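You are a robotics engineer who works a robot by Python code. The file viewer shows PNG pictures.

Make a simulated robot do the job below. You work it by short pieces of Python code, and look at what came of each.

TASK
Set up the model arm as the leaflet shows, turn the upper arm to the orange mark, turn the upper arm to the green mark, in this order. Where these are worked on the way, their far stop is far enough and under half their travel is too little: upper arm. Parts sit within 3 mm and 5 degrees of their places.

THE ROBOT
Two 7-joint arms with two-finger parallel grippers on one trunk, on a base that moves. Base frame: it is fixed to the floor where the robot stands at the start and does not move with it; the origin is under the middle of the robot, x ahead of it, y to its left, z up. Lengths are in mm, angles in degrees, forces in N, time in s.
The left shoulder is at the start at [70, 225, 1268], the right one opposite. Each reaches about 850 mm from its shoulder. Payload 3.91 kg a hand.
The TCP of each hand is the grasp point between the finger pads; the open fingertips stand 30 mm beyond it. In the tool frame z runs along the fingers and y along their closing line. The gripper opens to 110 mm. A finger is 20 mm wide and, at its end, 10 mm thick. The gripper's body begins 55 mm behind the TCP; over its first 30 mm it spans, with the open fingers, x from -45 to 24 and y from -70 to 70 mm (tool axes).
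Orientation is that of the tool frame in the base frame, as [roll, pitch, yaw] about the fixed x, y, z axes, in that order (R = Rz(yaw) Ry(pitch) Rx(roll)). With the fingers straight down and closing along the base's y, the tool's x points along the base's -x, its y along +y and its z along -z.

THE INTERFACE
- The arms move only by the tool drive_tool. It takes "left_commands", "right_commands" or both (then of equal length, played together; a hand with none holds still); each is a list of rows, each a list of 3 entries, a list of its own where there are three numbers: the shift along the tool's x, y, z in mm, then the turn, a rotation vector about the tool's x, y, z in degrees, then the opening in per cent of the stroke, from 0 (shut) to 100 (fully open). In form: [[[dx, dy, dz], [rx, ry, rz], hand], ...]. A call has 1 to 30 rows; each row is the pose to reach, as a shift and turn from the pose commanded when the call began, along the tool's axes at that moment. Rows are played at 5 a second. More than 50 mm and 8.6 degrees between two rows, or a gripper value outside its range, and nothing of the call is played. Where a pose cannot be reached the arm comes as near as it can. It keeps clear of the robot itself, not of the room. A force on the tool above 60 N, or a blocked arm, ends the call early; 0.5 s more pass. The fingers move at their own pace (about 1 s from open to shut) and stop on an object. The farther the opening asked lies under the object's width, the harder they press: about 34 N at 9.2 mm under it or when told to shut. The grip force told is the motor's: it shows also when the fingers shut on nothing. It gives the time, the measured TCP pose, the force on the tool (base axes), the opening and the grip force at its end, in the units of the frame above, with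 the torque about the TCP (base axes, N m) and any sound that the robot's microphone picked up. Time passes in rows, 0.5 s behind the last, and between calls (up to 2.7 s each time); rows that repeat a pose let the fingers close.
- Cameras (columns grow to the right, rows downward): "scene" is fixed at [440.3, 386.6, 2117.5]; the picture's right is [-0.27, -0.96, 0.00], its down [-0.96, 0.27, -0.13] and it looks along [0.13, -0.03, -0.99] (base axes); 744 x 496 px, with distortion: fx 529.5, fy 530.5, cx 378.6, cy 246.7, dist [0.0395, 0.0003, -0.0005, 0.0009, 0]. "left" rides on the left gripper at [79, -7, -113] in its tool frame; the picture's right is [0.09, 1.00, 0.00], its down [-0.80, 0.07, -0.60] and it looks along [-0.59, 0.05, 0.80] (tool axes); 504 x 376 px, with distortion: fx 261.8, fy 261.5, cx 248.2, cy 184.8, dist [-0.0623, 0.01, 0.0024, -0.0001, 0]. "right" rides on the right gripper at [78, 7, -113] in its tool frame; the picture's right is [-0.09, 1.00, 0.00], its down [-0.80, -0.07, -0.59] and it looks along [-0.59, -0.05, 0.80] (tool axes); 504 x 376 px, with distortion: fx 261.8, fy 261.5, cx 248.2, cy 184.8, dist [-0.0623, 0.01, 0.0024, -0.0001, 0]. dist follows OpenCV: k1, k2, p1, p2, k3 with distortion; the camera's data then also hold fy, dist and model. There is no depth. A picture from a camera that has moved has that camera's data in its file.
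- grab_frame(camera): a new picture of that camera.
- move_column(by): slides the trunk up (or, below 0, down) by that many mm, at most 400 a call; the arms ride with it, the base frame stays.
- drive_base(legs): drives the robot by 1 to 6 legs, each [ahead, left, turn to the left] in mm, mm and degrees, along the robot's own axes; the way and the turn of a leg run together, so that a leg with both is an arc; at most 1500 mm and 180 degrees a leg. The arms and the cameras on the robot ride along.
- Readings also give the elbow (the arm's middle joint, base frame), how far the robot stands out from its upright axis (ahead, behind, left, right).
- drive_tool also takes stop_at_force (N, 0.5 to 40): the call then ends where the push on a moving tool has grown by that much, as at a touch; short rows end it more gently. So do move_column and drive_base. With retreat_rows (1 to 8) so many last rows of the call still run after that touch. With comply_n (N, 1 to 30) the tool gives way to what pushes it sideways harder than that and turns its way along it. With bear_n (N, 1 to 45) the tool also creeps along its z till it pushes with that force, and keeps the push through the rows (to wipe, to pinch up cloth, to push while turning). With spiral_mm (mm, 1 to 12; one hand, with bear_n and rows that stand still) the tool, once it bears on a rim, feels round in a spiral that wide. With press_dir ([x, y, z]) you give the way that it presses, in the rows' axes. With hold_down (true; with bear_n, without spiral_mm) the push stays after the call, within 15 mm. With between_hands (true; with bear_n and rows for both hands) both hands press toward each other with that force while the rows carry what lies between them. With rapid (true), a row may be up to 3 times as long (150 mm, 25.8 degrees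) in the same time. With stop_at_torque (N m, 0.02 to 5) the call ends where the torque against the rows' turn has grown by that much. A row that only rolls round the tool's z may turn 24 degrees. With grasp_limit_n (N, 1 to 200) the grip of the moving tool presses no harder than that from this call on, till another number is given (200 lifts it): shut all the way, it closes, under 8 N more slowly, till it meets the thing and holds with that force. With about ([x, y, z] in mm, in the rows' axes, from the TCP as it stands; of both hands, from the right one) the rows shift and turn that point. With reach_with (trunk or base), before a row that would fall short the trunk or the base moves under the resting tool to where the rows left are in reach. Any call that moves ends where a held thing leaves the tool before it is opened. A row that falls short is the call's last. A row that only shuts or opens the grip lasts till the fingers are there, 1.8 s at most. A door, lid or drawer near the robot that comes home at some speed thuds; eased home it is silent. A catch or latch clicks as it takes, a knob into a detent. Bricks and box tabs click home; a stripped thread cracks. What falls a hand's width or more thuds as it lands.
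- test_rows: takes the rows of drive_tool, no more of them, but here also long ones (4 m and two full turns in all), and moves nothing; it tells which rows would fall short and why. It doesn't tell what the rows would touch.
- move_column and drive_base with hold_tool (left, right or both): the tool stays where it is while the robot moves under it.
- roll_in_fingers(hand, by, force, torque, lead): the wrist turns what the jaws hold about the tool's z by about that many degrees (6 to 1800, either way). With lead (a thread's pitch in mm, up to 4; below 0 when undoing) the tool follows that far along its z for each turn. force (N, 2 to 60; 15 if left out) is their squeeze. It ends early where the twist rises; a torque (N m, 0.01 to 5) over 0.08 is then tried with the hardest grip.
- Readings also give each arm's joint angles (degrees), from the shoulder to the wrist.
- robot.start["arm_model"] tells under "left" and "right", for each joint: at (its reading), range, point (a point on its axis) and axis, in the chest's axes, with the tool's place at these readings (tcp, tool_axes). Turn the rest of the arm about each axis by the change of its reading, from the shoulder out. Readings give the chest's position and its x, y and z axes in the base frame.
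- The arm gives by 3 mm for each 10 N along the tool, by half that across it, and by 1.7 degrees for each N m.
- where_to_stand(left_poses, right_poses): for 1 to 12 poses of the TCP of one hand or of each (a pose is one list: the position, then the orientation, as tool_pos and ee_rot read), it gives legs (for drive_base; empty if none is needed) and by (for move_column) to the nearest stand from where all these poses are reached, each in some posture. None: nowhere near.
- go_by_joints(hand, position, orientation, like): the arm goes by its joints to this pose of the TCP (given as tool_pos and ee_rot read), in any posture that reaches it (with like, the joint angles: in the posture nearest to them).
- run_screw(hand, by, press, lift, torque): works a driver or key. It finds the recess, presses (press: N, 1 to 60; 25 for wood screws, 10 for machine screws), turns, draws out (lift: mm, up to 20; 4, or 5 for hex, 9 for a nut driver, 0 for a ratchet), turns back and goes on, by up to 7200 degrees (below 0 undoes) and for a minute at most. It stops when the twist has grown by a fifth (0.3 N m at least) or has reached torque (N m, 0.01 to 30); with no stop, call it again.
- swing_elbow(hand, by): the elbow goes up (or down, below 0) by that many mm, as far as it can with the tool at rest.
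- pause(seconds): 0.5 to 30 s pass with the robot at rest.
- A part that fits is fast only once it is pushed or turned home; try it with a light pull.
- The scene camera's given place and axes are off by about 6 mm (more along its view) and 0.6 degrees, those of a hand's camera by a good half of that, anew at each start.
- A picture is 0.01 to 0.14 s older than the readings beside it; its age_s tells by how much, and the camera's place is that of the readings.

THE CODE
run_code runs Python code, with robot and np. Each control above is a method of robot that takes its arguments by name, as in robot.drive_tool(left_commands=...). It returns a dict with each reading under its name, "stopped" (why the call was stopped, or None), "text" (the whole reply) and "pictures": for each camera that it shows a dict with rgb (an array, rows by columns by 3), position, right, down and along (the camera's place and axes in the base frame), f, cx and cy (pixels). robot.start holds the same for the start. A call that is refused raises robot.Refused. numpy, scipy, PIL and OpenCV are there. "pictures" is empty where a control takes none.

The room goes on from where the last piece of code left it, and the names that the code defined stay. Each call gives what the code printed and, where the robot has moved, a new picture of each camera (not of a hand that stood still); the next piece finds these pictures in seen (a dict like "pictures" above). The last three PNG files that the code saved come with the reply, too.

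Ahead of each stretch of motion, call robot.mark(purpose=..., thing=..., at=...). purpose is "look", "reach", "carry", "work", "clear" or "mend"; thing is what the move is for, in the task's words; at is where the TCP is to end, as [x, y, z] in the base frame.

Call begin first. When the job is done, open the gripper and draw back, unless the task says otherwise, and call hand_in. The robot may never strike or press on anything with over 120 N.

Request:
begin()

```text
The code runs in /workdir/runs/start0.
t: 0.0
left_tool_pos: [347.6, 375.8, 1138.3]
left_ee_rot: [-180.0, -0.1, -180.0]
left_ft_force: [-0.6, 0.3, -0.4]
left_wrist_torque: [0.03, 0.01, -0.01]
left_gripper_width: 110.2
left_grip_force: 0.0
left_joint angles: [7.9, 132.4, -3.4, 126.9, -66.1, 36.2, 130.5]
left_elbow: [60.4, 445.1, 1474.1]
right_tool_pos: [334.9, -322.7, 1223.7]
right_ee_rot: [180.0, 0.0, -180.0]
right_ft_force: [0.0, 0.6, -0.5]
right_wrist_torque: [0.0, 0.0, -0.04]
right_gripper_width: 109.5
right_grip_force: 0.1
right_joint angles: [11.0, 136.4, 13.4, 126.7, -76.2, 50.8, 134.3]
right_elbow: [47.8, -429.0, 1488.1]
trunk travel left (down, up): [-763.0, 177.0]
robot x, y, heading: [2.3, 0.4, 0.1]
stands out: [399.0, 265.0, 527.0, 508.0]
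chest position: [3.8, 0.7, 1267.6]
chest axes: [[1.0, 0.0, -0.0022], [0.0, 1.0, -0.0002], [0.0022, 0.0002, 1.0]]
at 0 s; pictures: scene, right, left
```

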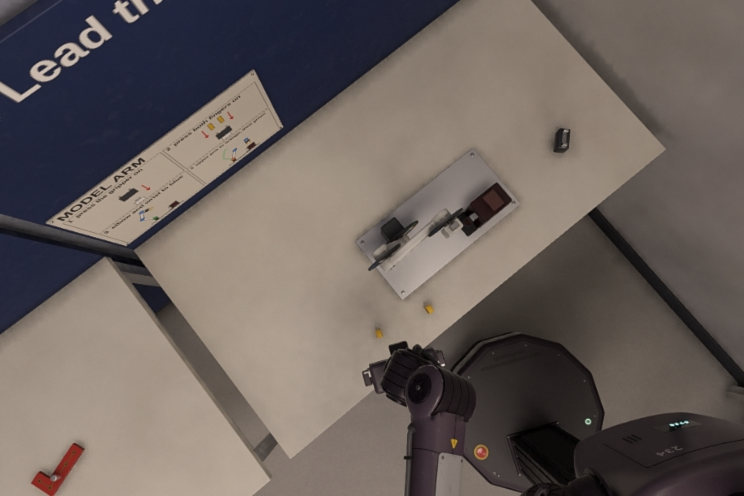

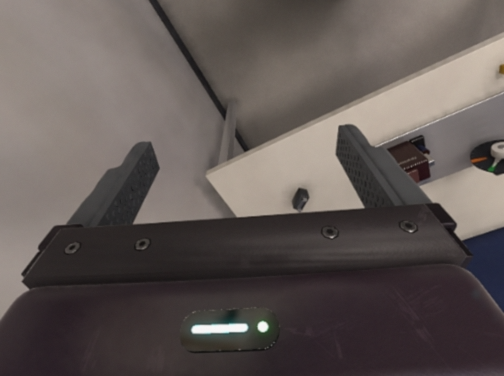

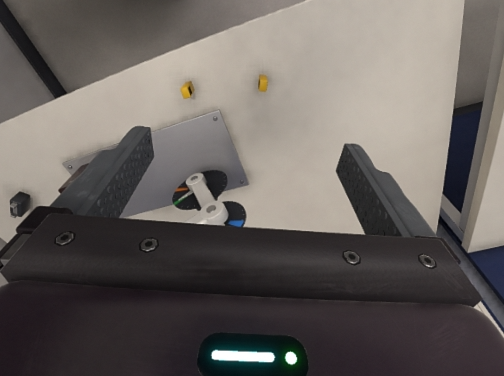

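```python
import cv2, pickle
from PIL import Image
S=robot.start
print(S.keys())
P=S['pictures']
for k,v in P.items():
    print(k,{a:(b if a!='rgb' else b.shape) for a,b in v.items()})
print(S['arm_model'])
def crop(pic,x0,y0,x1,y1,s,name):
    im=pic['rgb'] if isinstance(pic,dict) else pic
    c=im[y0:y1,x0:x1]
    c=cv2.resize(c,None,fx=s,fy=s,interpolation=cv2.INTER_CUBIC)
    Image.fromarray(c).save(name)
crop(P['scene'],30,55,300,260,5,'a.png')
crop(P['scene'],340,110,600,350,5,'b.png')
crop(P['left'],0,50,300,250,4,'c.png')
```

```text
dict_keys(['stopped', 'text', 't', 'left_tool_pos', 'left_ee_rot', 'left_ft_force', 'left_wrist_torque', 'left_gripper_width', 'left_grip_force', 'left_joint angles', 'left_elbow', 'right_tool_pos', 'right_ee_rot', 'right_ft_force', 'right_wrist_torque', 'right_gripper_width', 'right_grip_force', 'right_joint angles', 'right_elbow', 'trunk travel left (down, up)', 'robot x, y, heading', 'stands out', 'chest position', 'chest axes', 'pictures', 'arm_model'])
scene {'position': array([ 440.3,  386.6, 2117.5]), 'right': array([-0.2687, -0.9632,  0.    ]), 'down': array([-0.9551,  0.2664, -0.1299]), 'along': array([ 0.1251, -0.0349, -0.9915]), 'f': 529.5, 'cx': 378.6, 'cy': 246.7, 'fy': 530.5, 'dist': array([ 0.0395,  0.0003, -0.0005,  0.0009,  0.    ]), 'model': 'radial', 'age_s': 0.124, 'rgb': (496, 744, 3)}
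right {'position': array([ 256.1, -317.7, 1336.4]), 'right': array([0.0883, 0.9961, 0.001 ]), 'down': array([ 0.8014, -0.0716,  0.5938]), 'along': array([ 0.5915, -0.0518, -0.8046]), 'f': 261.8, 'cx': 248.2, 'cy': 184.8, 'fy': 261.5, 'dist': array([-0.0623,  0.01  ,  0.0024, -0.0001,  0.    ]), 'model': 'radial', 'age_s': 0.119, 'rgb': (376, 504, 3)}
left {'position': array([ 269.7,  369.7, 1252.1]), 'right': array([-0.088 ,  0.9961,  0.0012]), 'down': array([0.8017, 0.0702, 0.5936]), 'along': array([ 0.5913,  0.0532, -0.8048]), 'f': 261.8, 'cx': 248.2, 'cy': 184.8, 'fy': 261.5, 'dist': array([-0.0623,  0.01  ,  0.0024, -0.0001,  0.    ]), 'model': 'radial', 'age_s': 0.106, 'rgb': (376, 504, 3)}
{'left': {'at': [7.92, 132.43, -3.35, 126.88, -66.12, 36.22, 130.47], 'range': [[-66.0, 170.0], [-23.0, 147.0], [-147.0, 147.0], [2.0, 144.0], [-84.0, 84.0], [-115.0, 115.0], [-172.0, 172.0]], 'point': [[67.2, 154.7, 0.4], [67.2, 224.7, 0.4], [58.7, 291.1, 60.5], [58.8, 446.9, 202.8], [312.1, 342.0, 122.5], [341.0, 375.7, 62.0], [341.2, 375.7, 7.0]], 'axis': [[0.0, -1.0, -0.0002], [0.9902, 0.0, 0.1399], [0.0944, -0.7379, -0.6682], [0.0451, 0.6737, -0.7376], [-0.5213, -0.614, -0.5927], [-0.761, 0.6488, -0.0028], [-0.0035, 0.0001, 1.0]], 'slides': [False, False, False, False, False, False, False], 'tcp': [341.7, 375.6, -127.9], 'tool_axes': [[-1.0, -0.0003, -0.0035], [-0.0003, 1.0, -0.0001], [0.0035, -0.0001, -1.0]]}, 'right': {'at': [11.04, 136.4, 13.41, 126.66, -76.17, 50.79, 134.33], 'range': [[-66.0, 170.0], [-23.0, 147.0], [-147.0, 147.0], [2.0, 144.0], [-84.0, 84.0], [-115.0, 115.0], [-172.0, 172.0]], 'point': [[67.2, -155.3, 0.3], [67.2, -225.3, 0.3], [54.6, -287.4, 64.2], [43.6, -428.9, 220.3], [287.3, -282.1, 193.9], [328.1, -323.6, 146.6], [328.4, -323.6, 91.6]], 'axis':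 [[0.0, -1.0, -0.0002], [-0.9811, 0.0, -0.1937], [-0.1403, -0.6898, 0.7103], [-0.3575, 0.7043, 0.6133], [0.4388, -0.453, 0.776], [0.7151, 0.6991, 0.0038], [0.0041, 0.0012, -1.0]], 'slides': [False, False, False, False, False, False, False], 'tcp': [328.9, -323.4, -43.4], 'tool_axes': [[-1.0, -0.0004, -0.0041], [-0.0004, 1.0, 0.0012], [0.0041, 0.0012, -1.0]]}}
at 0 s; pictures: a.png, b.png, c.png
```

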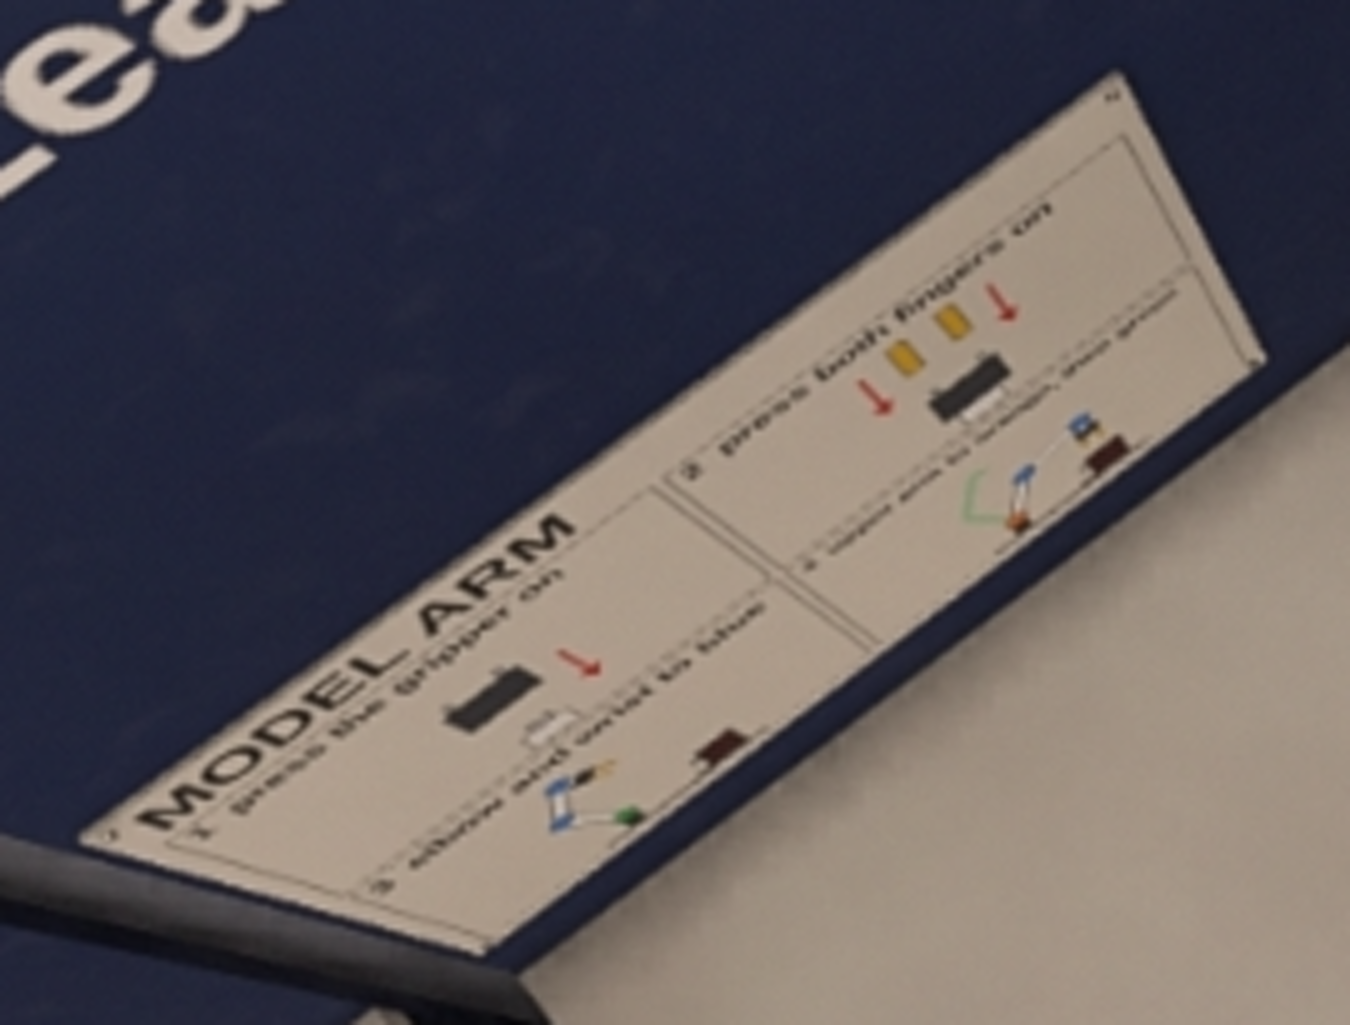

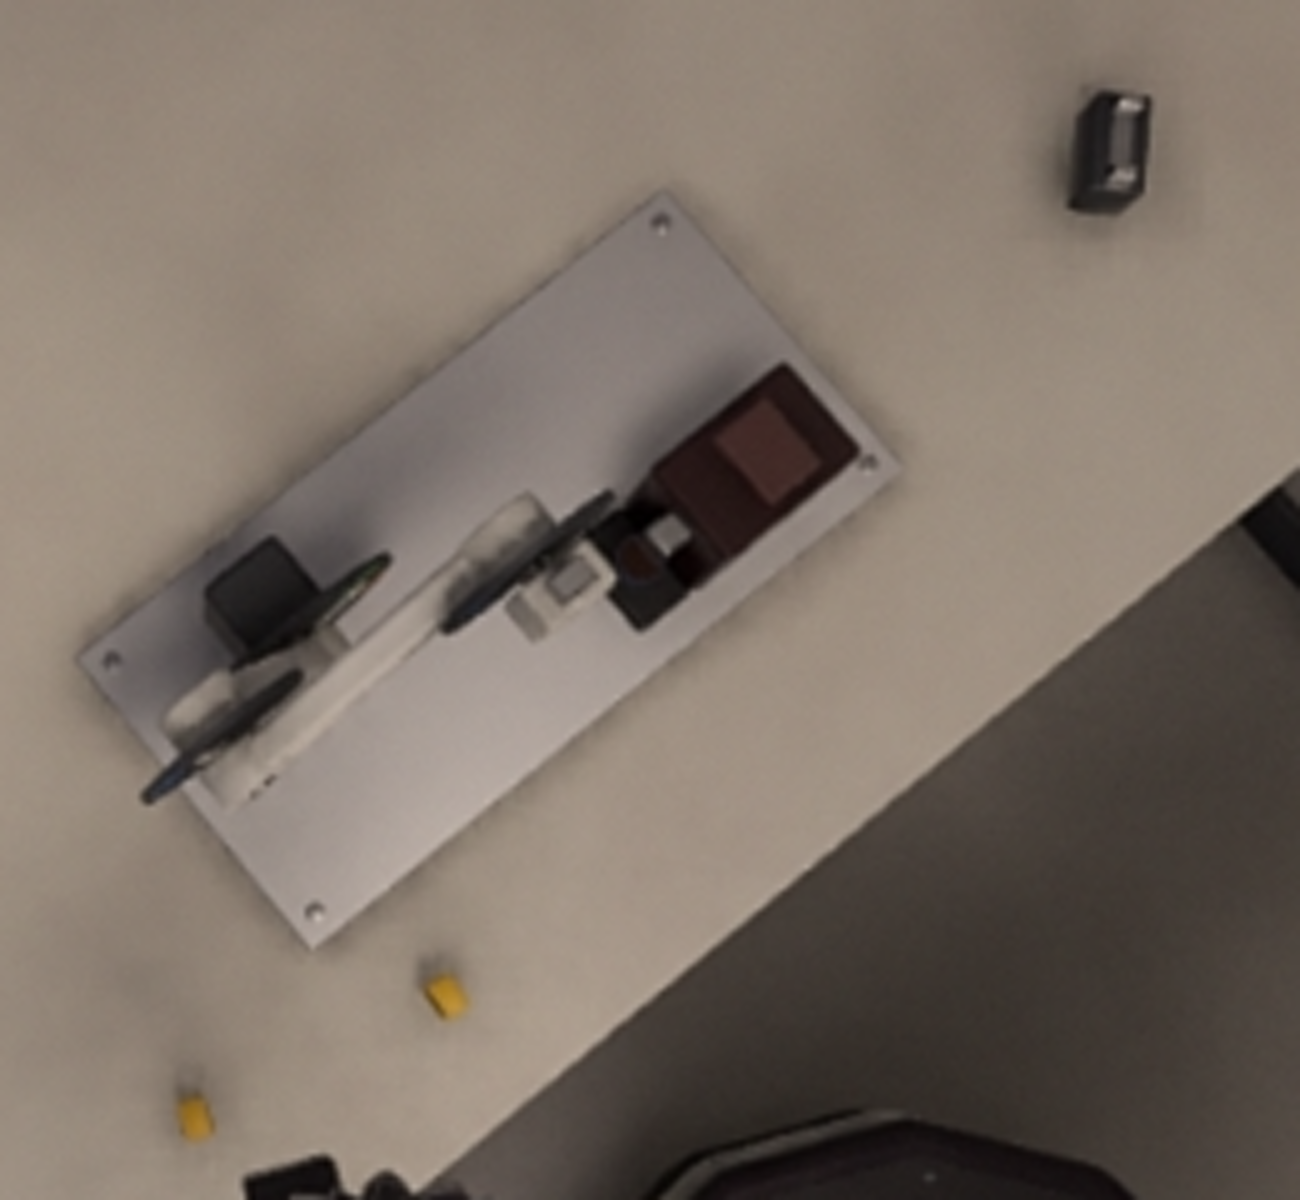

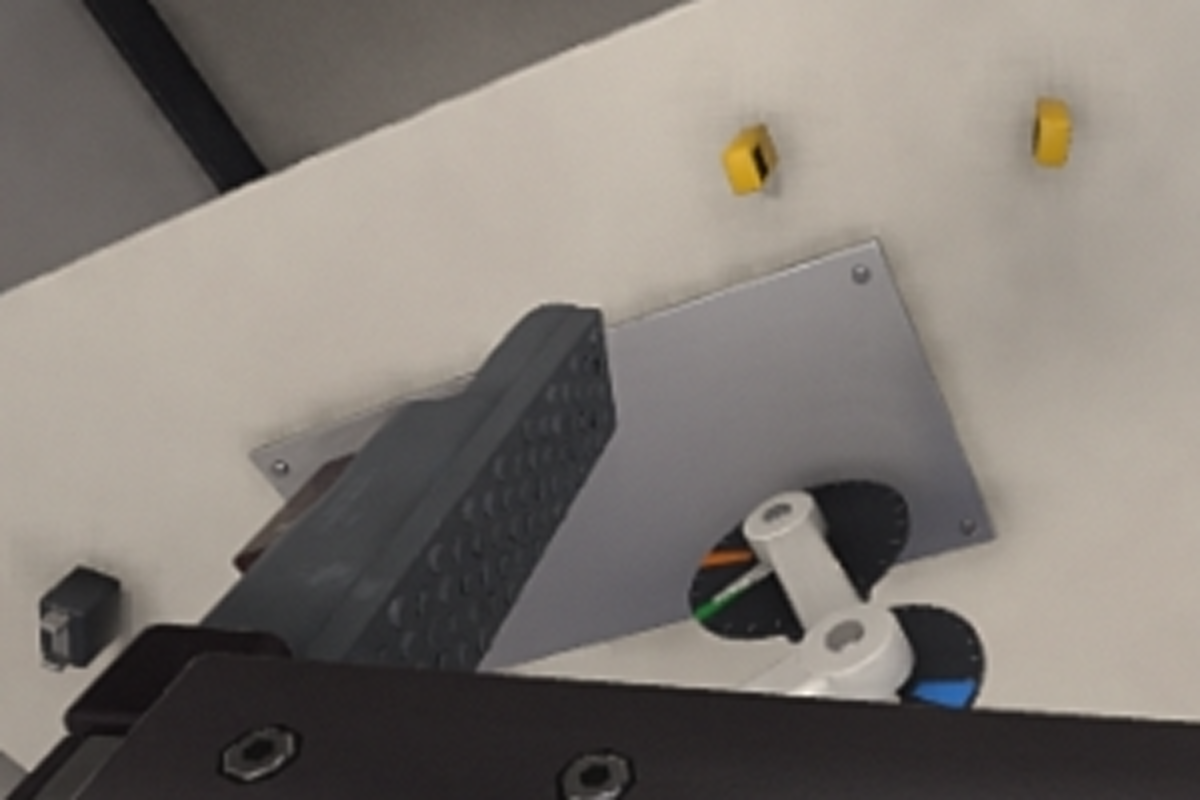

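```python
def avg(cam,n=8):
    ps=[robot.grab_frame(camera=cam)['pictures'][cam] for i in range(n)]
    p=dict(ps[-1]); p['rgb']=np.mean([q['rgb'].astype(float) for q in ps],0).round().astype(np.uint8)
    p['sd']=np.std([q['rgb'].astype(float) for q in ps],0).mean()
    return p
sc0=avg('scene',10); print(sc0['sd'])
L0=avg('left',6); R0=avg('right',6)
src=np.float32([[30+80/5,55+838/5],[30+1118/5,55+70/5],[30+1268/5,55+360/5],[30+487/5,55+955/5]])
W,H=1500,900
M=cv2.getPerspectiveTransform(src,np.float32([[0,0],[W,0],[W,H],[0,H]]))
o=cv2.warpPerspective(sc0['rgb'],M,(W,H),flags=cv2.INTER_LANCZOS4)
Image.fromarray(np.clip(o*1.35,0,255).astype(np.uint8)).save('a.png')
crop(np.clip(sc0['rgb']*1.4,0,255).astype(np.uint8),355,165,525,295,8,'b.png')
crop(R0,280,40,504,240,6,'c.png')
```

```text
0.7241714145485428
at 0 s; pictures: a.png, b.png, c.png
```

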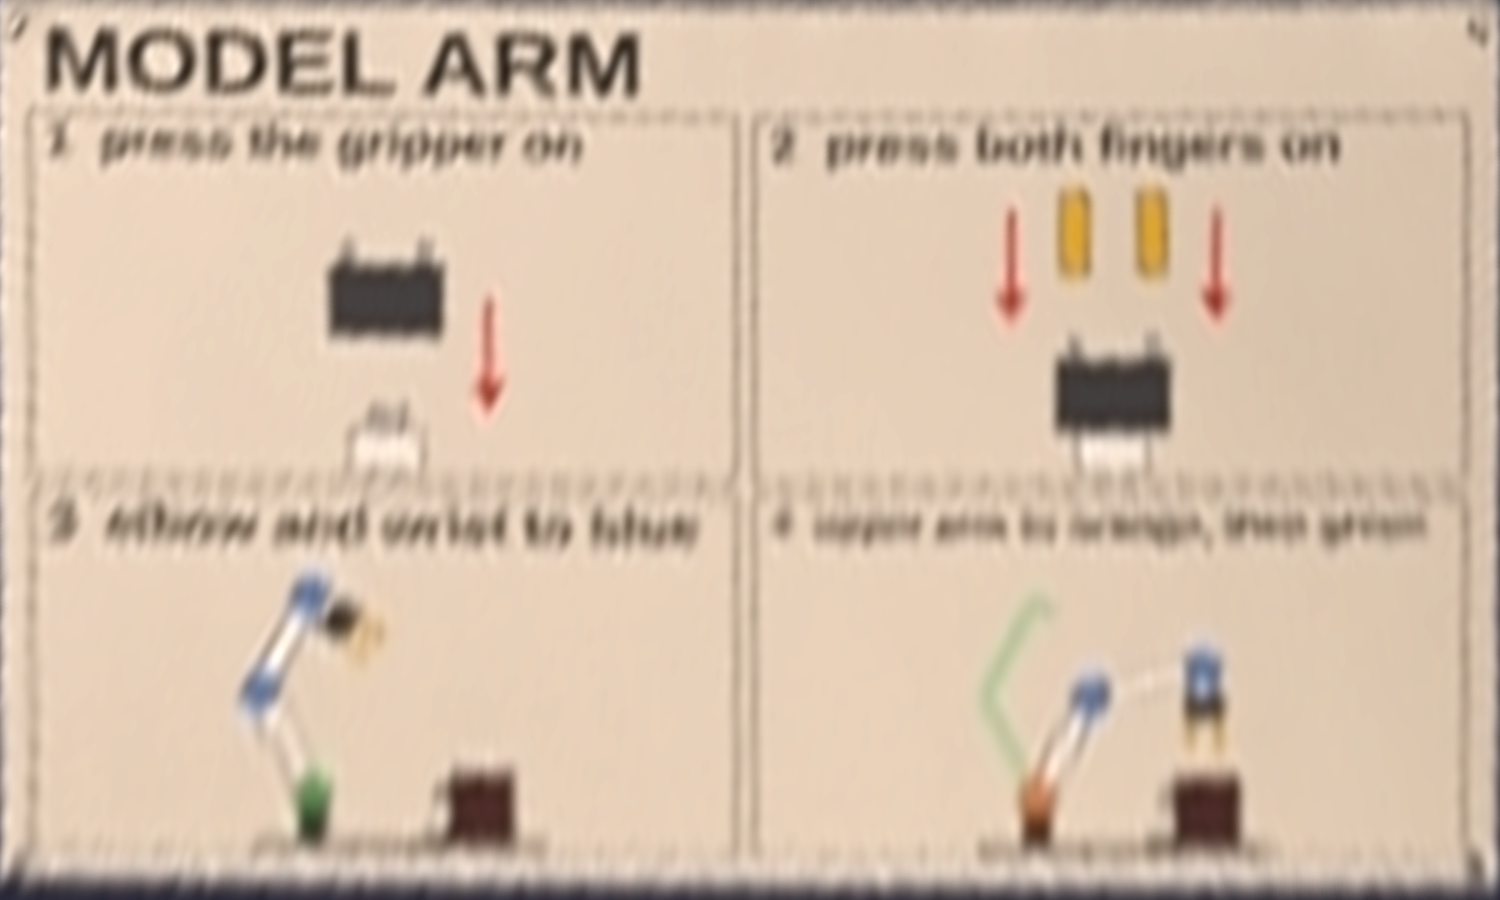

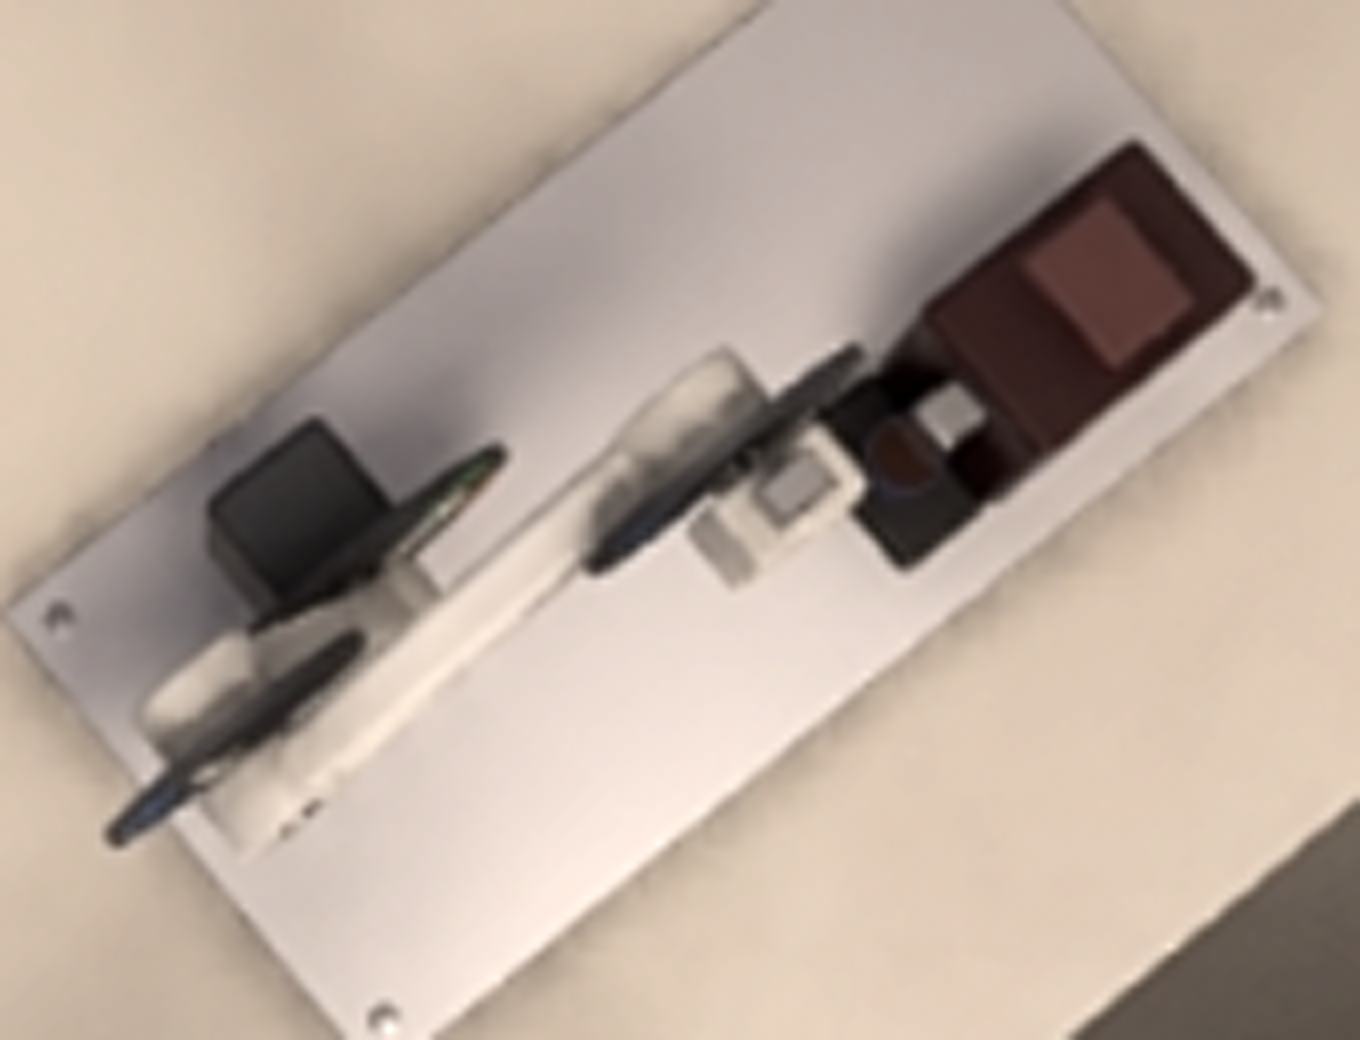

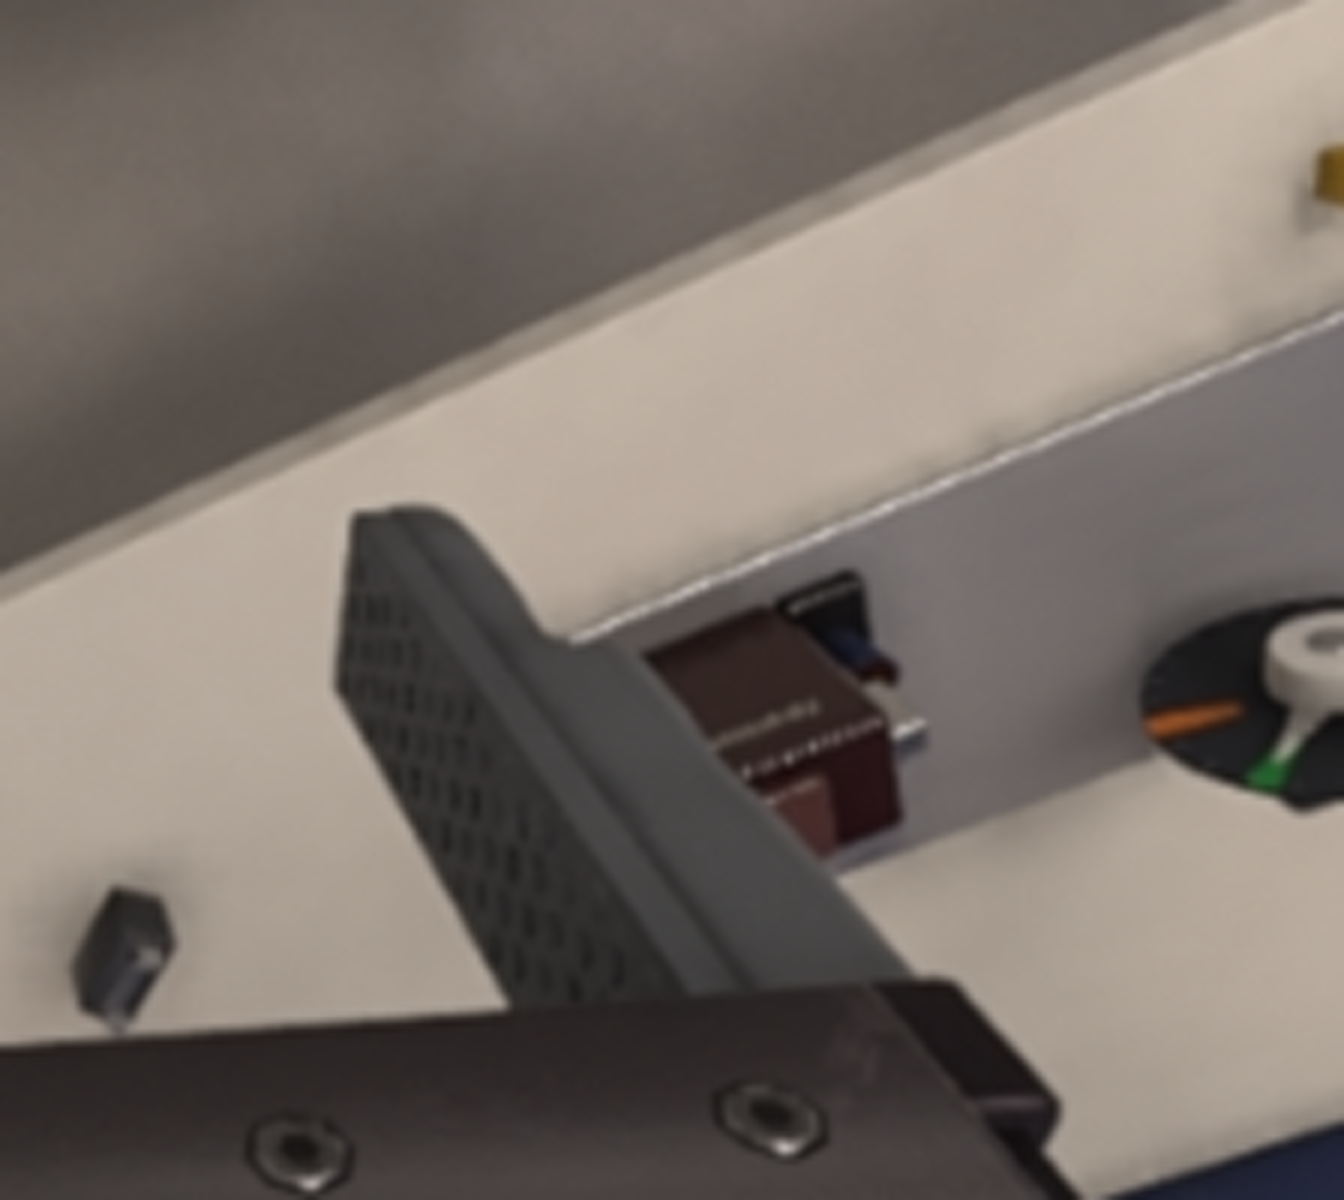

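```python
from scipy.spatial.transform import Rotation as Rot
from scipy.optimize import least_squares
np.set_printoptions(precision=2,suppress=True,linewidth=160)
def Kof(p): return np.array([[p['f'],0,p['cx']],[0,p['fy'],p['cy']],[0,0,1.]])
def Rof(p):
    M=np.array([p['right'],p['down'],p['along']],float).T
    u,s,vt=np.linalg.svd(M); return u@vt
def ray(p,uv):
    n=cv2.undistortPointsIter(np.array([[uv]],float),Kof(p),np.array(p['dist'],float),None,None,(cv2.TERM_CRITERIA_COUNT|cv2.TERM_CRITERIA_EPS,50,1e-9))[0,0]
    d=Rof(p)@np.array([n[0],n[1],1]); return np.array(p['position'],float),d/np.linalg.norm(d)
def proj(p,X):
    X=np.atleast_2d(np.array(X,float)); c=(X-p['position'])@Rof(p)
    return cv2.projectPoints(c,np.zeros(3),np.zeros(3),Kof(p),np.array(p['dist'],float))[0][:,0]
def onz(p,uv,z):
    o,d=ray(p,uv); return o+d*(z-o[2])/d[2]
def onplane(p,uv,P0,n):
    o,d=ray(p,uv); return o+d*np.dot(np.array(P0)-o,n)/np.dot(d,n)
def tri(*obs):
    A=np.zeros((3,3));b=np.zeros(3);rs=[]
    for p,uv in obs:
        o,d=ray(p,uv);M=np.eye(3)-np.outer(d,d);A+=M;b+=M@o;rs.append((o,M))
    X=np.linalg.solve(A,b); return X,np.array([np.linalg.norm(M@(X-o)) for o,M in rs])
def cp(x0,y0,s): return lambda u,v:(x0+(u+.5)/s-.5,y0+(v+.5)/s-.5)
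sb=cp(340,110,5); lc=cp(0,50,4); rc=cp(280,40,6); s8=cp(355,165,8)
try: ray(sc0,(1,1))
except Exception as e:
    print(e)
    def ray(p,uv):
        k1,k2,p1,p2,k3=p['dist']; xd=(uv[0]-p['cx'])/p['f']; yd=(uv[1]-p['cy'])/p['fy']; x,y=xd,yd
        for i in range(30):
            r2=x*x+y*y; k=1+k1*r2+k2*r2*r2+k3*r2**3
            x,y=(xd-2*p1*x*y-p2*(r2+2*x*x))/k,(yd-p1*(r2+2*y*y)-2*p2*x*y)/k
        d=Rof(p)@np.array([x,y,1]); return np.array(p['position'],float),d/np.linalg.norm(d)
print('screw near-left',tri((sc0,sb(315,912)),(L0,lc(861,274))))
print('screw far-left',tri((sc0,sb(111,661)),(L0,lc(967,526))))
print('screw near-right',tri((sc0,sb(868,463)),(L0,lc(280,467))))
print('corner near-left',tri((sc0,sb(311,950)),(L0,lc(876,238))))
print('corner far-left',tri((sc0,sb(77,657)),(L0,lc(995,538))))
print('corner near-right',tri((sc0,sb(902,467)),(L0,lc(249,455))))
print('fingerA',tri((sc0,sb(446,997)),(L0,lc(750,160))))
print('fingerB',tri((sc0,sb(196,1118)),(L0,lc(1052,133))))
print('gripper',tri((sc0,sb(1110,152)),(L0,lc(80,617)),(R0,rc(125,955))))
print('elbow pin',tri((sc0,s8(300,818)),(L0,lc(843,635))))
crop(L0,165,60,285,115,12,'a.png')
crop(np.clip(sc0['rgb']*1.4,0,255).astype(np.uint8),540,115,590,165,18,'b.png')
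crop(np.clip(sc0['rgb']*1.4,0,255).astype(np.uint8),365,290,445,345,16,'c.png')
```

```text
screw near-left (array([484.19, 314.6 , 733.4 ]), array([5.04, 5.04]))
screw far-left (array([638.47, 381.71, 737.63]), array([4.6, 4.6]))
screw near-right (array([636.92, -38.34, 724.24]), array([3.57, 3.57]))
corner near-left (array([465.82, 321.66, 728.96]), array([4.92, 4.92]))
corner far-left (array([644.84, 398.81, 739.44]), array([5.05, 5.05]))
corner near-right (array([629.95, -55.5 , 723.73]), array([3.33, 3.33]))
fingerA (array([424.95, 261.81, 744.23]), array([4.83, 4.83]))
fingerB (array([398.12, 402.71, 762.45]), array([5.33, 5.33]))
gripper (array([ 760.85, -207.34,  739.02]), array([3.62, 3.23, 0.92]))
elbow pin (array([536.25, 332.74, 955.8 ]), array([3.61, 3.61]))
at 0 s; pictures: a.png, b.png, c.png
```

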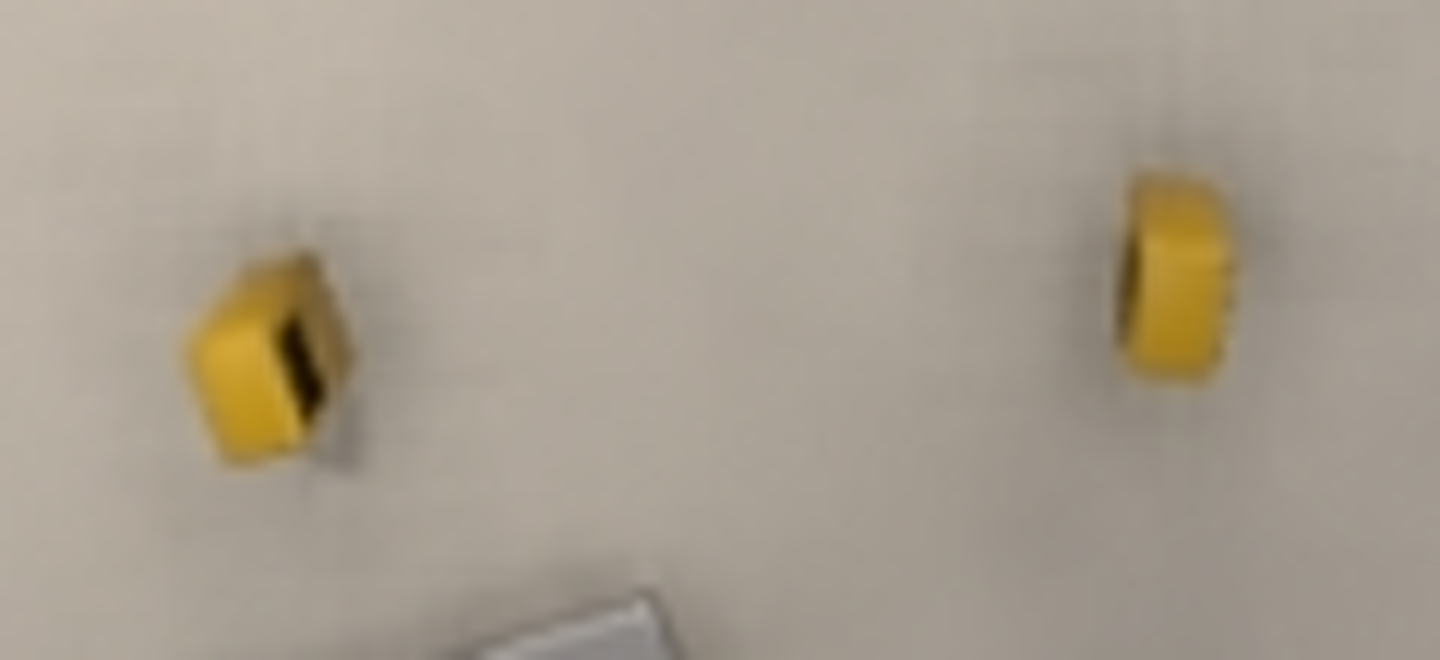

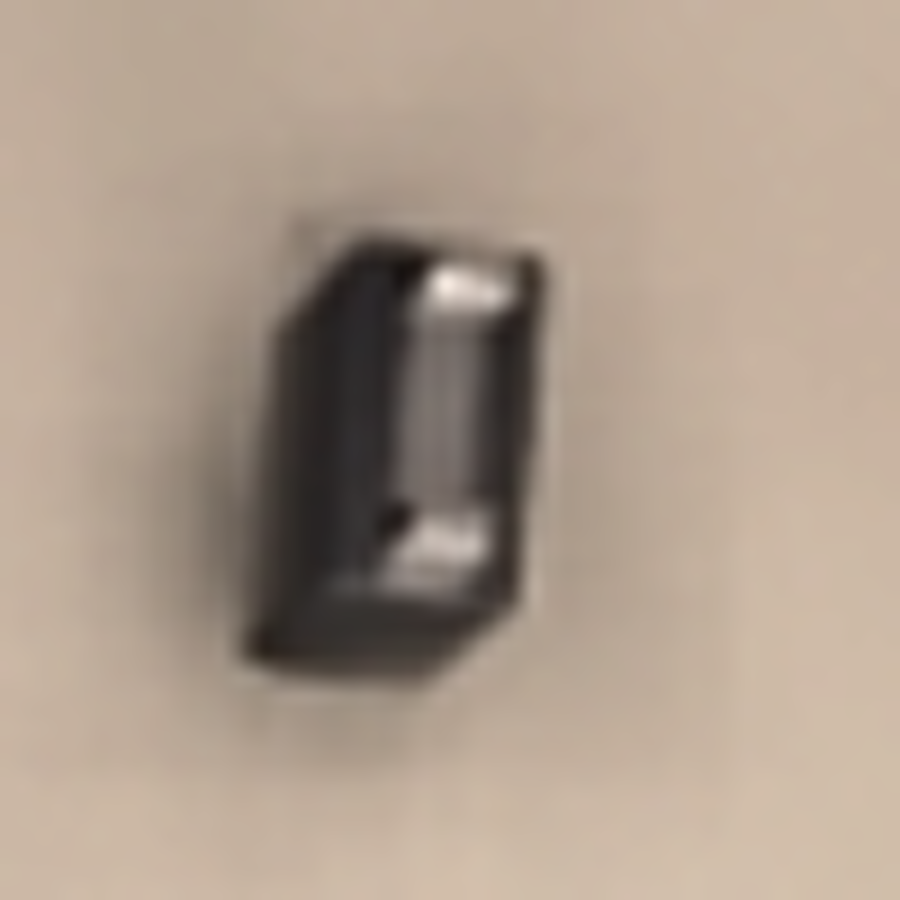

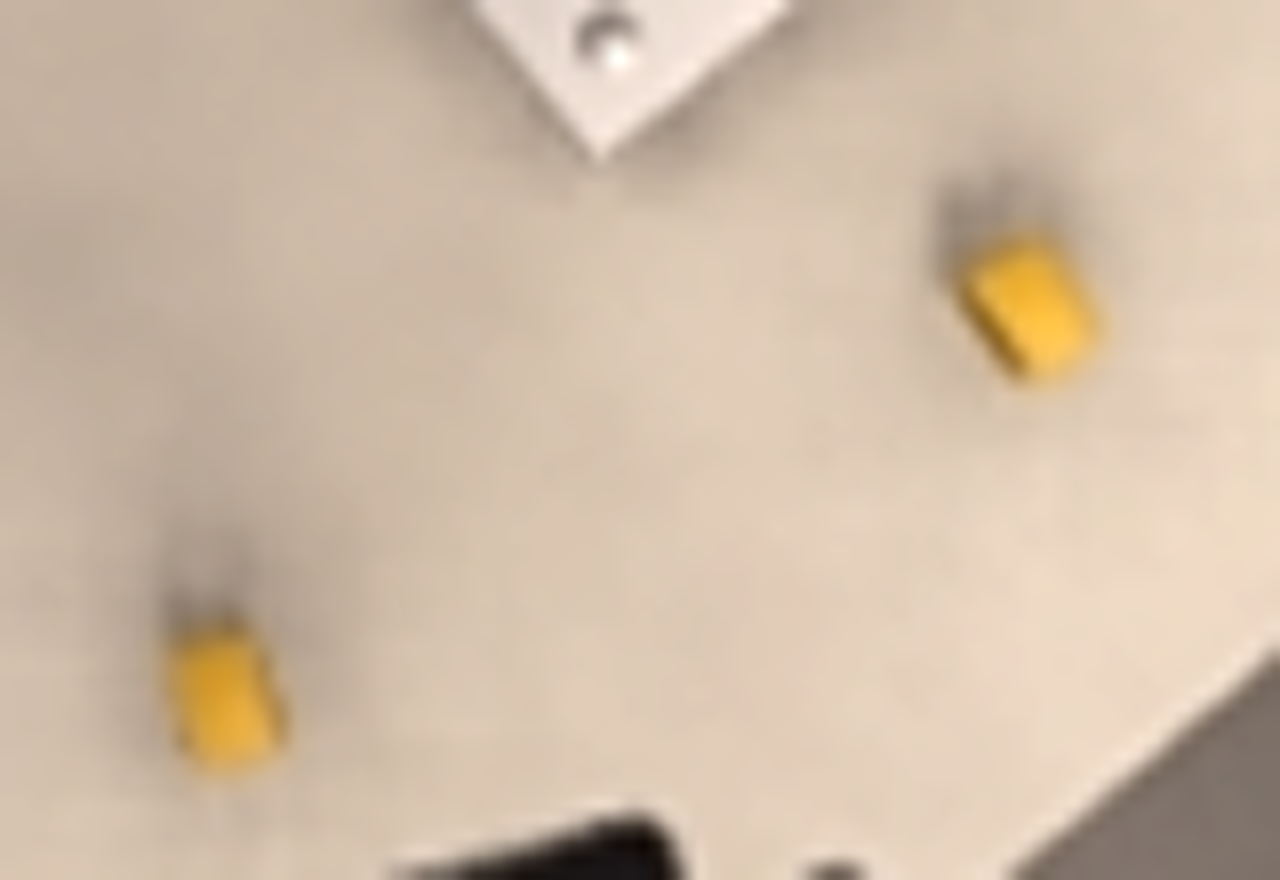

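```python
zt=728
c1=onz(sc0,(665,149),zt); c2=onz(sc0,(290,458),zt); c3=onz(sc0,(134,250),zt)
print(c1,c2,c3)
d=c1-c2; print('edge ang',np.degrees(np.arctan2(d[1],d[0]))+90, np.linalg.norm(d))
pc=[onz(sc0,sb(*q),zt+3) for q in [(315,912),(111,661),(868,463),(661,223)]]
d=pc[2]-pc[0]+pc[3]-pc[1]; ang=np.degrees(np.arctan2(d[1],d[0]))+90; print(ang,pc)
def setframe(a):
    global U,V,Z,B,ANG
    ANG=a; a=np.radians(a); V=np.array([np.cos(a),np.sin(a),0]); U=np.array([np.sin(a),-np.cos(a),0]); Z=np.array([0,0,1.]); B=np.array([U,V,Z]).T
setframe(ang)
T=lambda X:np.array(X,float)@B
Wd=lambda q:np.array(q,float)@B.T
print('table',T(c1),T(c2),T(c3)); print('screws',T(pc))
print('elbow pin',T([536.25, 332.74, 955.8 ]))
print('green',*(lambda a:(T(a[0]),a[1]))(tri((L0,lc(700,615)),(R0,rc(1265,785)))))
print('orange',*(lambda a:(T(a[0]),a[1]))(tri((L0,lc(703,563)),(R0,rc(1150,728)))))
print('shoulder pin',*(lambda a:(T(a[0]),a[1]))(tri((L0,lc(777,514)),(R0,rc(1335,638)))))
print('fingerA',*(lambda a:(T(a[0]),a[1]))(tri((L0,lc(750,160)),(R0,rc(1340,175)))))
print('gripper',*(lambda a:(T(a[0]),a[1]))(tri((L0,lc(80,617)),(R0,rc(125,955)))))
for z in (900,950,1000,1050,1100): print(z,'peg',T(onz(sc0,s8(795,485),z)),'dial ends',T(onz(sc0,s8(590,570),z-40)),T(onz(sc0,s8(860,347),z-40)))
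print('elbow dial',T(onz(sc0,s8(110,842),956)),T(onz(sc0,s8(365,635),956)))
print('sh dial',T(onz(sc0,s8(252,630),820)),T(onz(sc0,s8(505,450),820)))
print('leg',T(onz(R0,(232,100),0)))
```

```text
[ 663.07 -470.32  728.  ] [162.94 694.12 728.  ] [779.66 958.73 728.  ]
edge ang 23.243756736789507 1267.2926832030762
23.267312774523305 [array([483.74, 309.44, 731.  ]), array([639.75, 377.08, 731.  ]), array([633.81, -39.16, 731.  ]), array([789.43,  28.56, 731.  ])]
table [693.99 423.36 728.  ] [-573.3   423.88  728.  ] [-572.78 1094.97  728.  ]
screws [[-93.19 566.63 731.  ]
 [-93.7  736.67 731.  ]
 [286.34 566.79 731.  ]
 [285.6  736.51 731.  ]]
elbow pin [-93.85 624.08 955.8 ]
green [ 27.96 686.54 826.39] [2.72 2.72]
orange [ 39.55 687.16 773.99] [3.62 3.62]
shoulder pin [-23.56 659.52 790.66] [3.62 3.62]
fingerA [-70.73 498.13 720.49] [3.82 3.82]
gripper [490.79 619.69 736.77] [0.88 0.88]
900 peg [ 87.05 610.63 900.  ] dial ends [ 31.53 631.12 860.  ] [138.12 632.44 860.  ]
950 peg [ 76.04 608.43 950.  ] dial ends [ 23.07 628.18 910.  ] [125.42 629.45 910.  ]
1000 peg [  65.02  606.24 1000.  ] dial ends [ 14.61 625.24 960.  ] [112.72 626.46 960.  ]
1050 peg [  54.    604.05 1050.  ] dial ends [   6.15  622.3  1010.  ] [ 100.02  623.47 1010.  ]
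1100 peg [  42.98  601.85 1100.  ] dial ends [  -2.31  619.36 1060.  ] [  87.33  620.48 1060.  ]
elbow dial [-135.51  650.04  956.  ] [-44.7  650.51 956.  ]
sh dial [-54.94 684.56 820.  ] [ 41.7  679.06 820.  ]
leg [675.22 459.84   0.  ]
at 0 s; pictures: none, as the robot has not moved
```

```python
def Rdown(psi,tilt=0,roll=0):
    # psi: heading in base deg, tilt: fingers tilted forward from straight down, roll about tool z
    R0_=np.array([[-1,0,0],[0,1,0],[0,0,-1.]])
    return Rot.from_euler('z',psi,degrees=True).as_matrix()@Rot.from_euler('y',-tilt,degrees=True).as_matrix()@R0_@Rot.from_euler('z',roll,degrees=True).as_matrix()
def eul(R): return Rot.from_matrix(R).as_euler('xyz',degrees=True)
def Rm(e): return Rot.from_euler('xyz',e,degrees=True).as_matrix()
def p6(p,R): return [float(x) for x in list(p)+list(eul(R))]
g18=cp(540,115,18)
ta,tb=onz(sc0,g18(466,290),765),onz(sc0,g18(445,542),765); d=ta-tb; print(ta,tb,np.linalg.norm(d),np.degrees(np.arctan2(d[1],d[0])))
rp=[p6(Wd([491,620,752]),Rdown(70)),p6(Wd([60,606,1080]),Rdown(ANG))]
lp=[p6(Wd([-71,496,760]),Rdown(-66)),p6(Wd([-211,525,760]),Rdown(-90)),p6(Wd([60,606,1120]),Rdown(ANG-90)),p6(Wd([-55,650,865]),Rdown(ANG,90))]
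print(robot.where_to_stand(left_poses=lp,right_poses=rp)['text'])
AM=S['arm_model']
def fk(hand,q):
    m=AM[hand]; R=np.eye(3); t=np.zeros(3); pts=[]
    for i in range(7):
        a=np.array(m['axis'][i]);a/=np.linalg.norm(a);p=np.array(m['point'][i])
        pts.append(R@p+t)
        Ri=Rot.from_rotvec(a*np.radians(q[i]-m['at'][i])).as_matrix()
        t=t+R@(p-Ri@p); R=R@Ri
    return R@np.array(m['tcp'])+t,R@np.array(m['tool_axes']).T,pts
def ik(hand,p,R,q0,cpos,cR,w=0.02):
    pc=cR.T@(np.array(p)-cpos);Rc=cR.T@R; rg=np.array(AM[hand]['range']); q0=np.clip(np.array(q0,float),rg[:,0]+3.1,rg[:,1]-3.1)
    def f(q):
        a,b,_=fk(hand,q); return np.r_[a-pc,200*Rot.from_matrix(b@Rc.T).as_rotvec(),w*(q-q0)]
    r=least_squares(f,q0,bounds=(rg[:,0]+3,rg[:,1]-3)); return r.x,np.linalg.norm(r.fun[:6]),cR@fk(hand,r.x)[2][3]+cpos
cR=Rot.from_euler('z',ANG,degrees=True).as_matrix()
for st in ([140,80,1268],[170,110,1268],[170,110,1200]):
    print(st)
    for h,ps in (('right',rp),('left',lp)):
        for q in ps:
            x,e,el=ik(h,q[:3],Rm(q[3:]),S[h+'_joint angles'],Wd(st),cR); print(h,T(q[:3]),x,round(e,1),T(el))
```

```text
[ 774.96 -216.94  765.  ] [ 739.68 -202.4   765.  ] 38.159943230884885 -22.392269060463835
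code5:12: UserWarning: Gimbal lock detected. Setting third angle to zero since it is not possible to uniquely determine all angles.
  lp=[p6(Wd([-71,496,760]),Rdown(-66)),p6(Wd([-211,525,760]),Rdown(-90)),p6(Wd([60,606,1120]),Rdown(ANG-90)),p6(Wd([-55,650,865]),Rdown(ANG,90))]
legs: [[225.0, 75.0, 0.0]]
by: -100.0
[140, 80, 1268]
right [491. 620. 752.] [ 54.45  36.01 -71.05  44.42 -66.93 -16.68  43.47] 0.1 [ 526.31  357.83 1126.45]
right [  60.  606. 1080.] [-63.   144.    68.44 110.67 -47.04  13.8  169.  ] 148.7 [ 526.64  376.29 1377.38]
left [-71. 496. 760.] [ 40.28  42.91 -67.46  87.4  -72.22 -33.13  32.63] 0.0 [-275.42  303.65 1096.47]
left [-211.  525.  760.] [-63.   144.     0.93 103.74 -11.02   5.45  32.37] 79.4 [-260.77  372.5  1361.35]
left [  60.  606. 1120.] [-63.   144.    74.45 100.4  -73.55  19.82  66.76] 56.2 [-245.41  375.76 1379.49]
left [-55. 650. 865.] [ -0.29  22.48 -37.22  83.22  37.49   5.55  26.63] 0.0 [-188.28  162.29  986.53]
[170, 110, 1268]
right [491. 620. 752.] [-63.   144.     6.45 100.5  -12.82   6.96  99.76] 113.3 [ 569.87  403.46 1361.83]
right [  60.  606. 1080.] [-63.   144.    69.21 113.93 -45.13  13.4  169.  ] 160.7 [ 556.57  406.23 1377.62]
left [-71. 496. 760.] [-63.   144.     8.23 116.5  -14.91  -2.83  62.  ] 88.8 [-228.72  403.74 1362.22]
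left [-211.  525.  760.] [ 34.67  60.11 -60.41  81.84 -65.17 -20.92 -13.23] 0.0 [-306.13  279.26 1138.88]
left [  60.  606. 1120.] [-63.   144.    75.75 101.64 -80.34  20.79  66.04] 30.8 [-215.31  405.62 1379.91]
left [-55. 650. 865.] [ -6.44  27.21 -34.57  88.49  37.56   6.81  28.3 ] 0.0 [-181.82  163.66  996.25]
[170, 110, 1200]
right [491. 620. 752.] [-63.   144.    11.96  97.43 -20.43  11.66  99.38] 58.7 [ 568.33  404.31 1294.61]
right [  60.  606. 1080.] [-63.   144.    78.3  111.21 -52.99  17.9  169.  ] 155.3 [ 555.85  405.3  1312.57]
left [-71. 496. 760.] [-63.   144.    16.06 116.49 -25.55  -1.32  65.41] 33.1 [-226.55  404.88 1295.45]
left [-211.  525.  760.] [-63.   144.     1.13 101.29 -16.21  10.48  31.15] 6.8 [-230.72  402.54 1293.38]
left [  60.  606. 1120.] [-53.58 144.    74.27 100.63 -81.    28.73  65.34] 38.9 [-215.41  384.53 1347.33]
left [-55. 650. 865.] [ -7.18  34.28 -34.93 102.27  38.78  -3.74  26.82] 0.0 [-214.23  162.23  945.97]
at 0 s; pictures: scene
```

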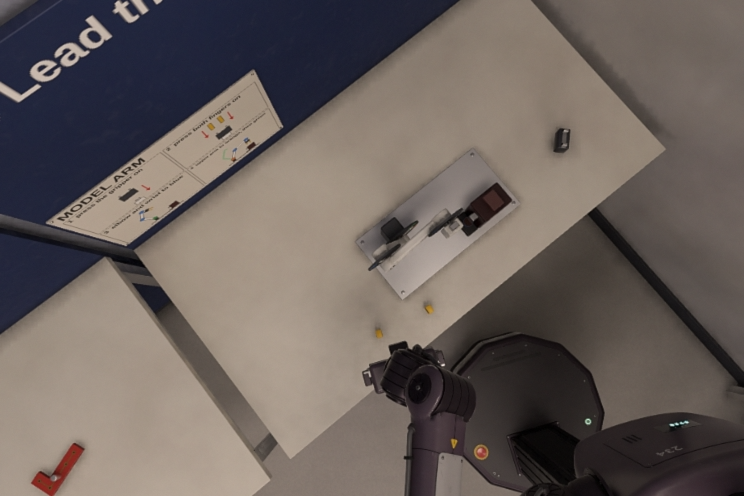

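```python
import warnings; warnings.filterwarnings('ignore')
rng=np.random.default_rng(0)
def margin(h,q):
    rg=np.array(AM[h]['range']); return np.min(np.minimum(q-rg[:,0],rg[:,1]-q))
def bestik(h,p,R,cpos,cR,n=6):
    out=[]
    for q0 in [[50,50,-70,80,-60,0,40],[60,80,-70,80,-60,20,60],[20,110,-20,90,-60,20,90],[100,80,-100,80,-60,20,60],[0,25,-30,85,30,0,20],[60,120,-60,80,-50,20,60]][:n]:
        q0=np.array(q0,float)
        x,e,el=ik(h,p,R,q0,cpos,cR)
        if e<1: out.append((margin(h,x),x,el))
    out.sort(key=lambda a:-a[0]); return out
for st in ([150,100,1268],[150,120,1230]):
    print(st)
    for h,ps in (('right',rp),('left',lp)):
        for q in ps:
            o=bestik(h,q[:3],Rm(q[3:]),Wd(st),cR); print(h,T(q[:3]),len(o),*( (round(o[0][0]),o[0][1],T(o[0][2])) if o else ()))
```

```text
[150, 100, 1268]
right [491. 620. 752.] 6 30 [  71.52   39.44 -112.29   59.44  -53.53    3.88   67.43] [ 551.52  395.93 1184.42]
right [  60.  606. 1080.] 4 3 [ 110.6   -10.77 -108.06   60.69  -81.     28.42  160.46] [ 300.51  441.69 1365.56]
left [-71. 496. 760.] 6 29 [  74.3    43.95 -118.25   95.68  -51.8   -14.7    50.26] [-270.22  384.52 1197.99]
left [-211.  525.  760.] 6 27 [ 59.47  59.34 -95.21  83.49 -56.7  -11.44  -1.81] [-322.6   313.04 1180.72]
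left [  60.  606. 1120.] 5 3 [ 119.92   20.73 -111.26   88.62  -81.     28.14   64.86] [-163.38  419.5  1405.9 ]
left [-55. 650. 865.] 6 46 [ -4.3   24.23 -35.63  86.77  37.53   6.38  26.28] [-187.23  163.13  989.6 ]
[150, 120, 1230]
right [491. 620. 752.] 6 27 [  76.42   46.93 -111.98   72.36  -56.97    0.38   70.64] [ 581.75  397.93 1172.17]
right [  60.  606. 1080.] 4 3 [ 117.08   -9.13 -107.51   66.7   -81.     33.22  164.29] [ 308.82  450.66 1359.01]
left [-71. 496. 760.] 6 28 [  78.17   48.93 -117.38  105.27  -56.41  -16.43   54.  ] [-289.19  391.5  1178.7 ]
left [-211.  525.  760.] 6 23 [  83.96   62.45 -123.68   95.24  -51.36   -6.01    8.25] [-332.98  338.8  1203.55]
left [  60.  606. 1120.] 5 3 [ 127.21   21.34 -112.69   92.68  -81.     34.02   67.04] [-166.64  419.45 1397.83]
left [-55. 650. 865.] 6 46 [-10.65  25.79 -31.21  98.26  35.33   2.74  21.36] [-195.93  153.84  957.27]
at 0 s; pictures: none, as the robot has not moved
```

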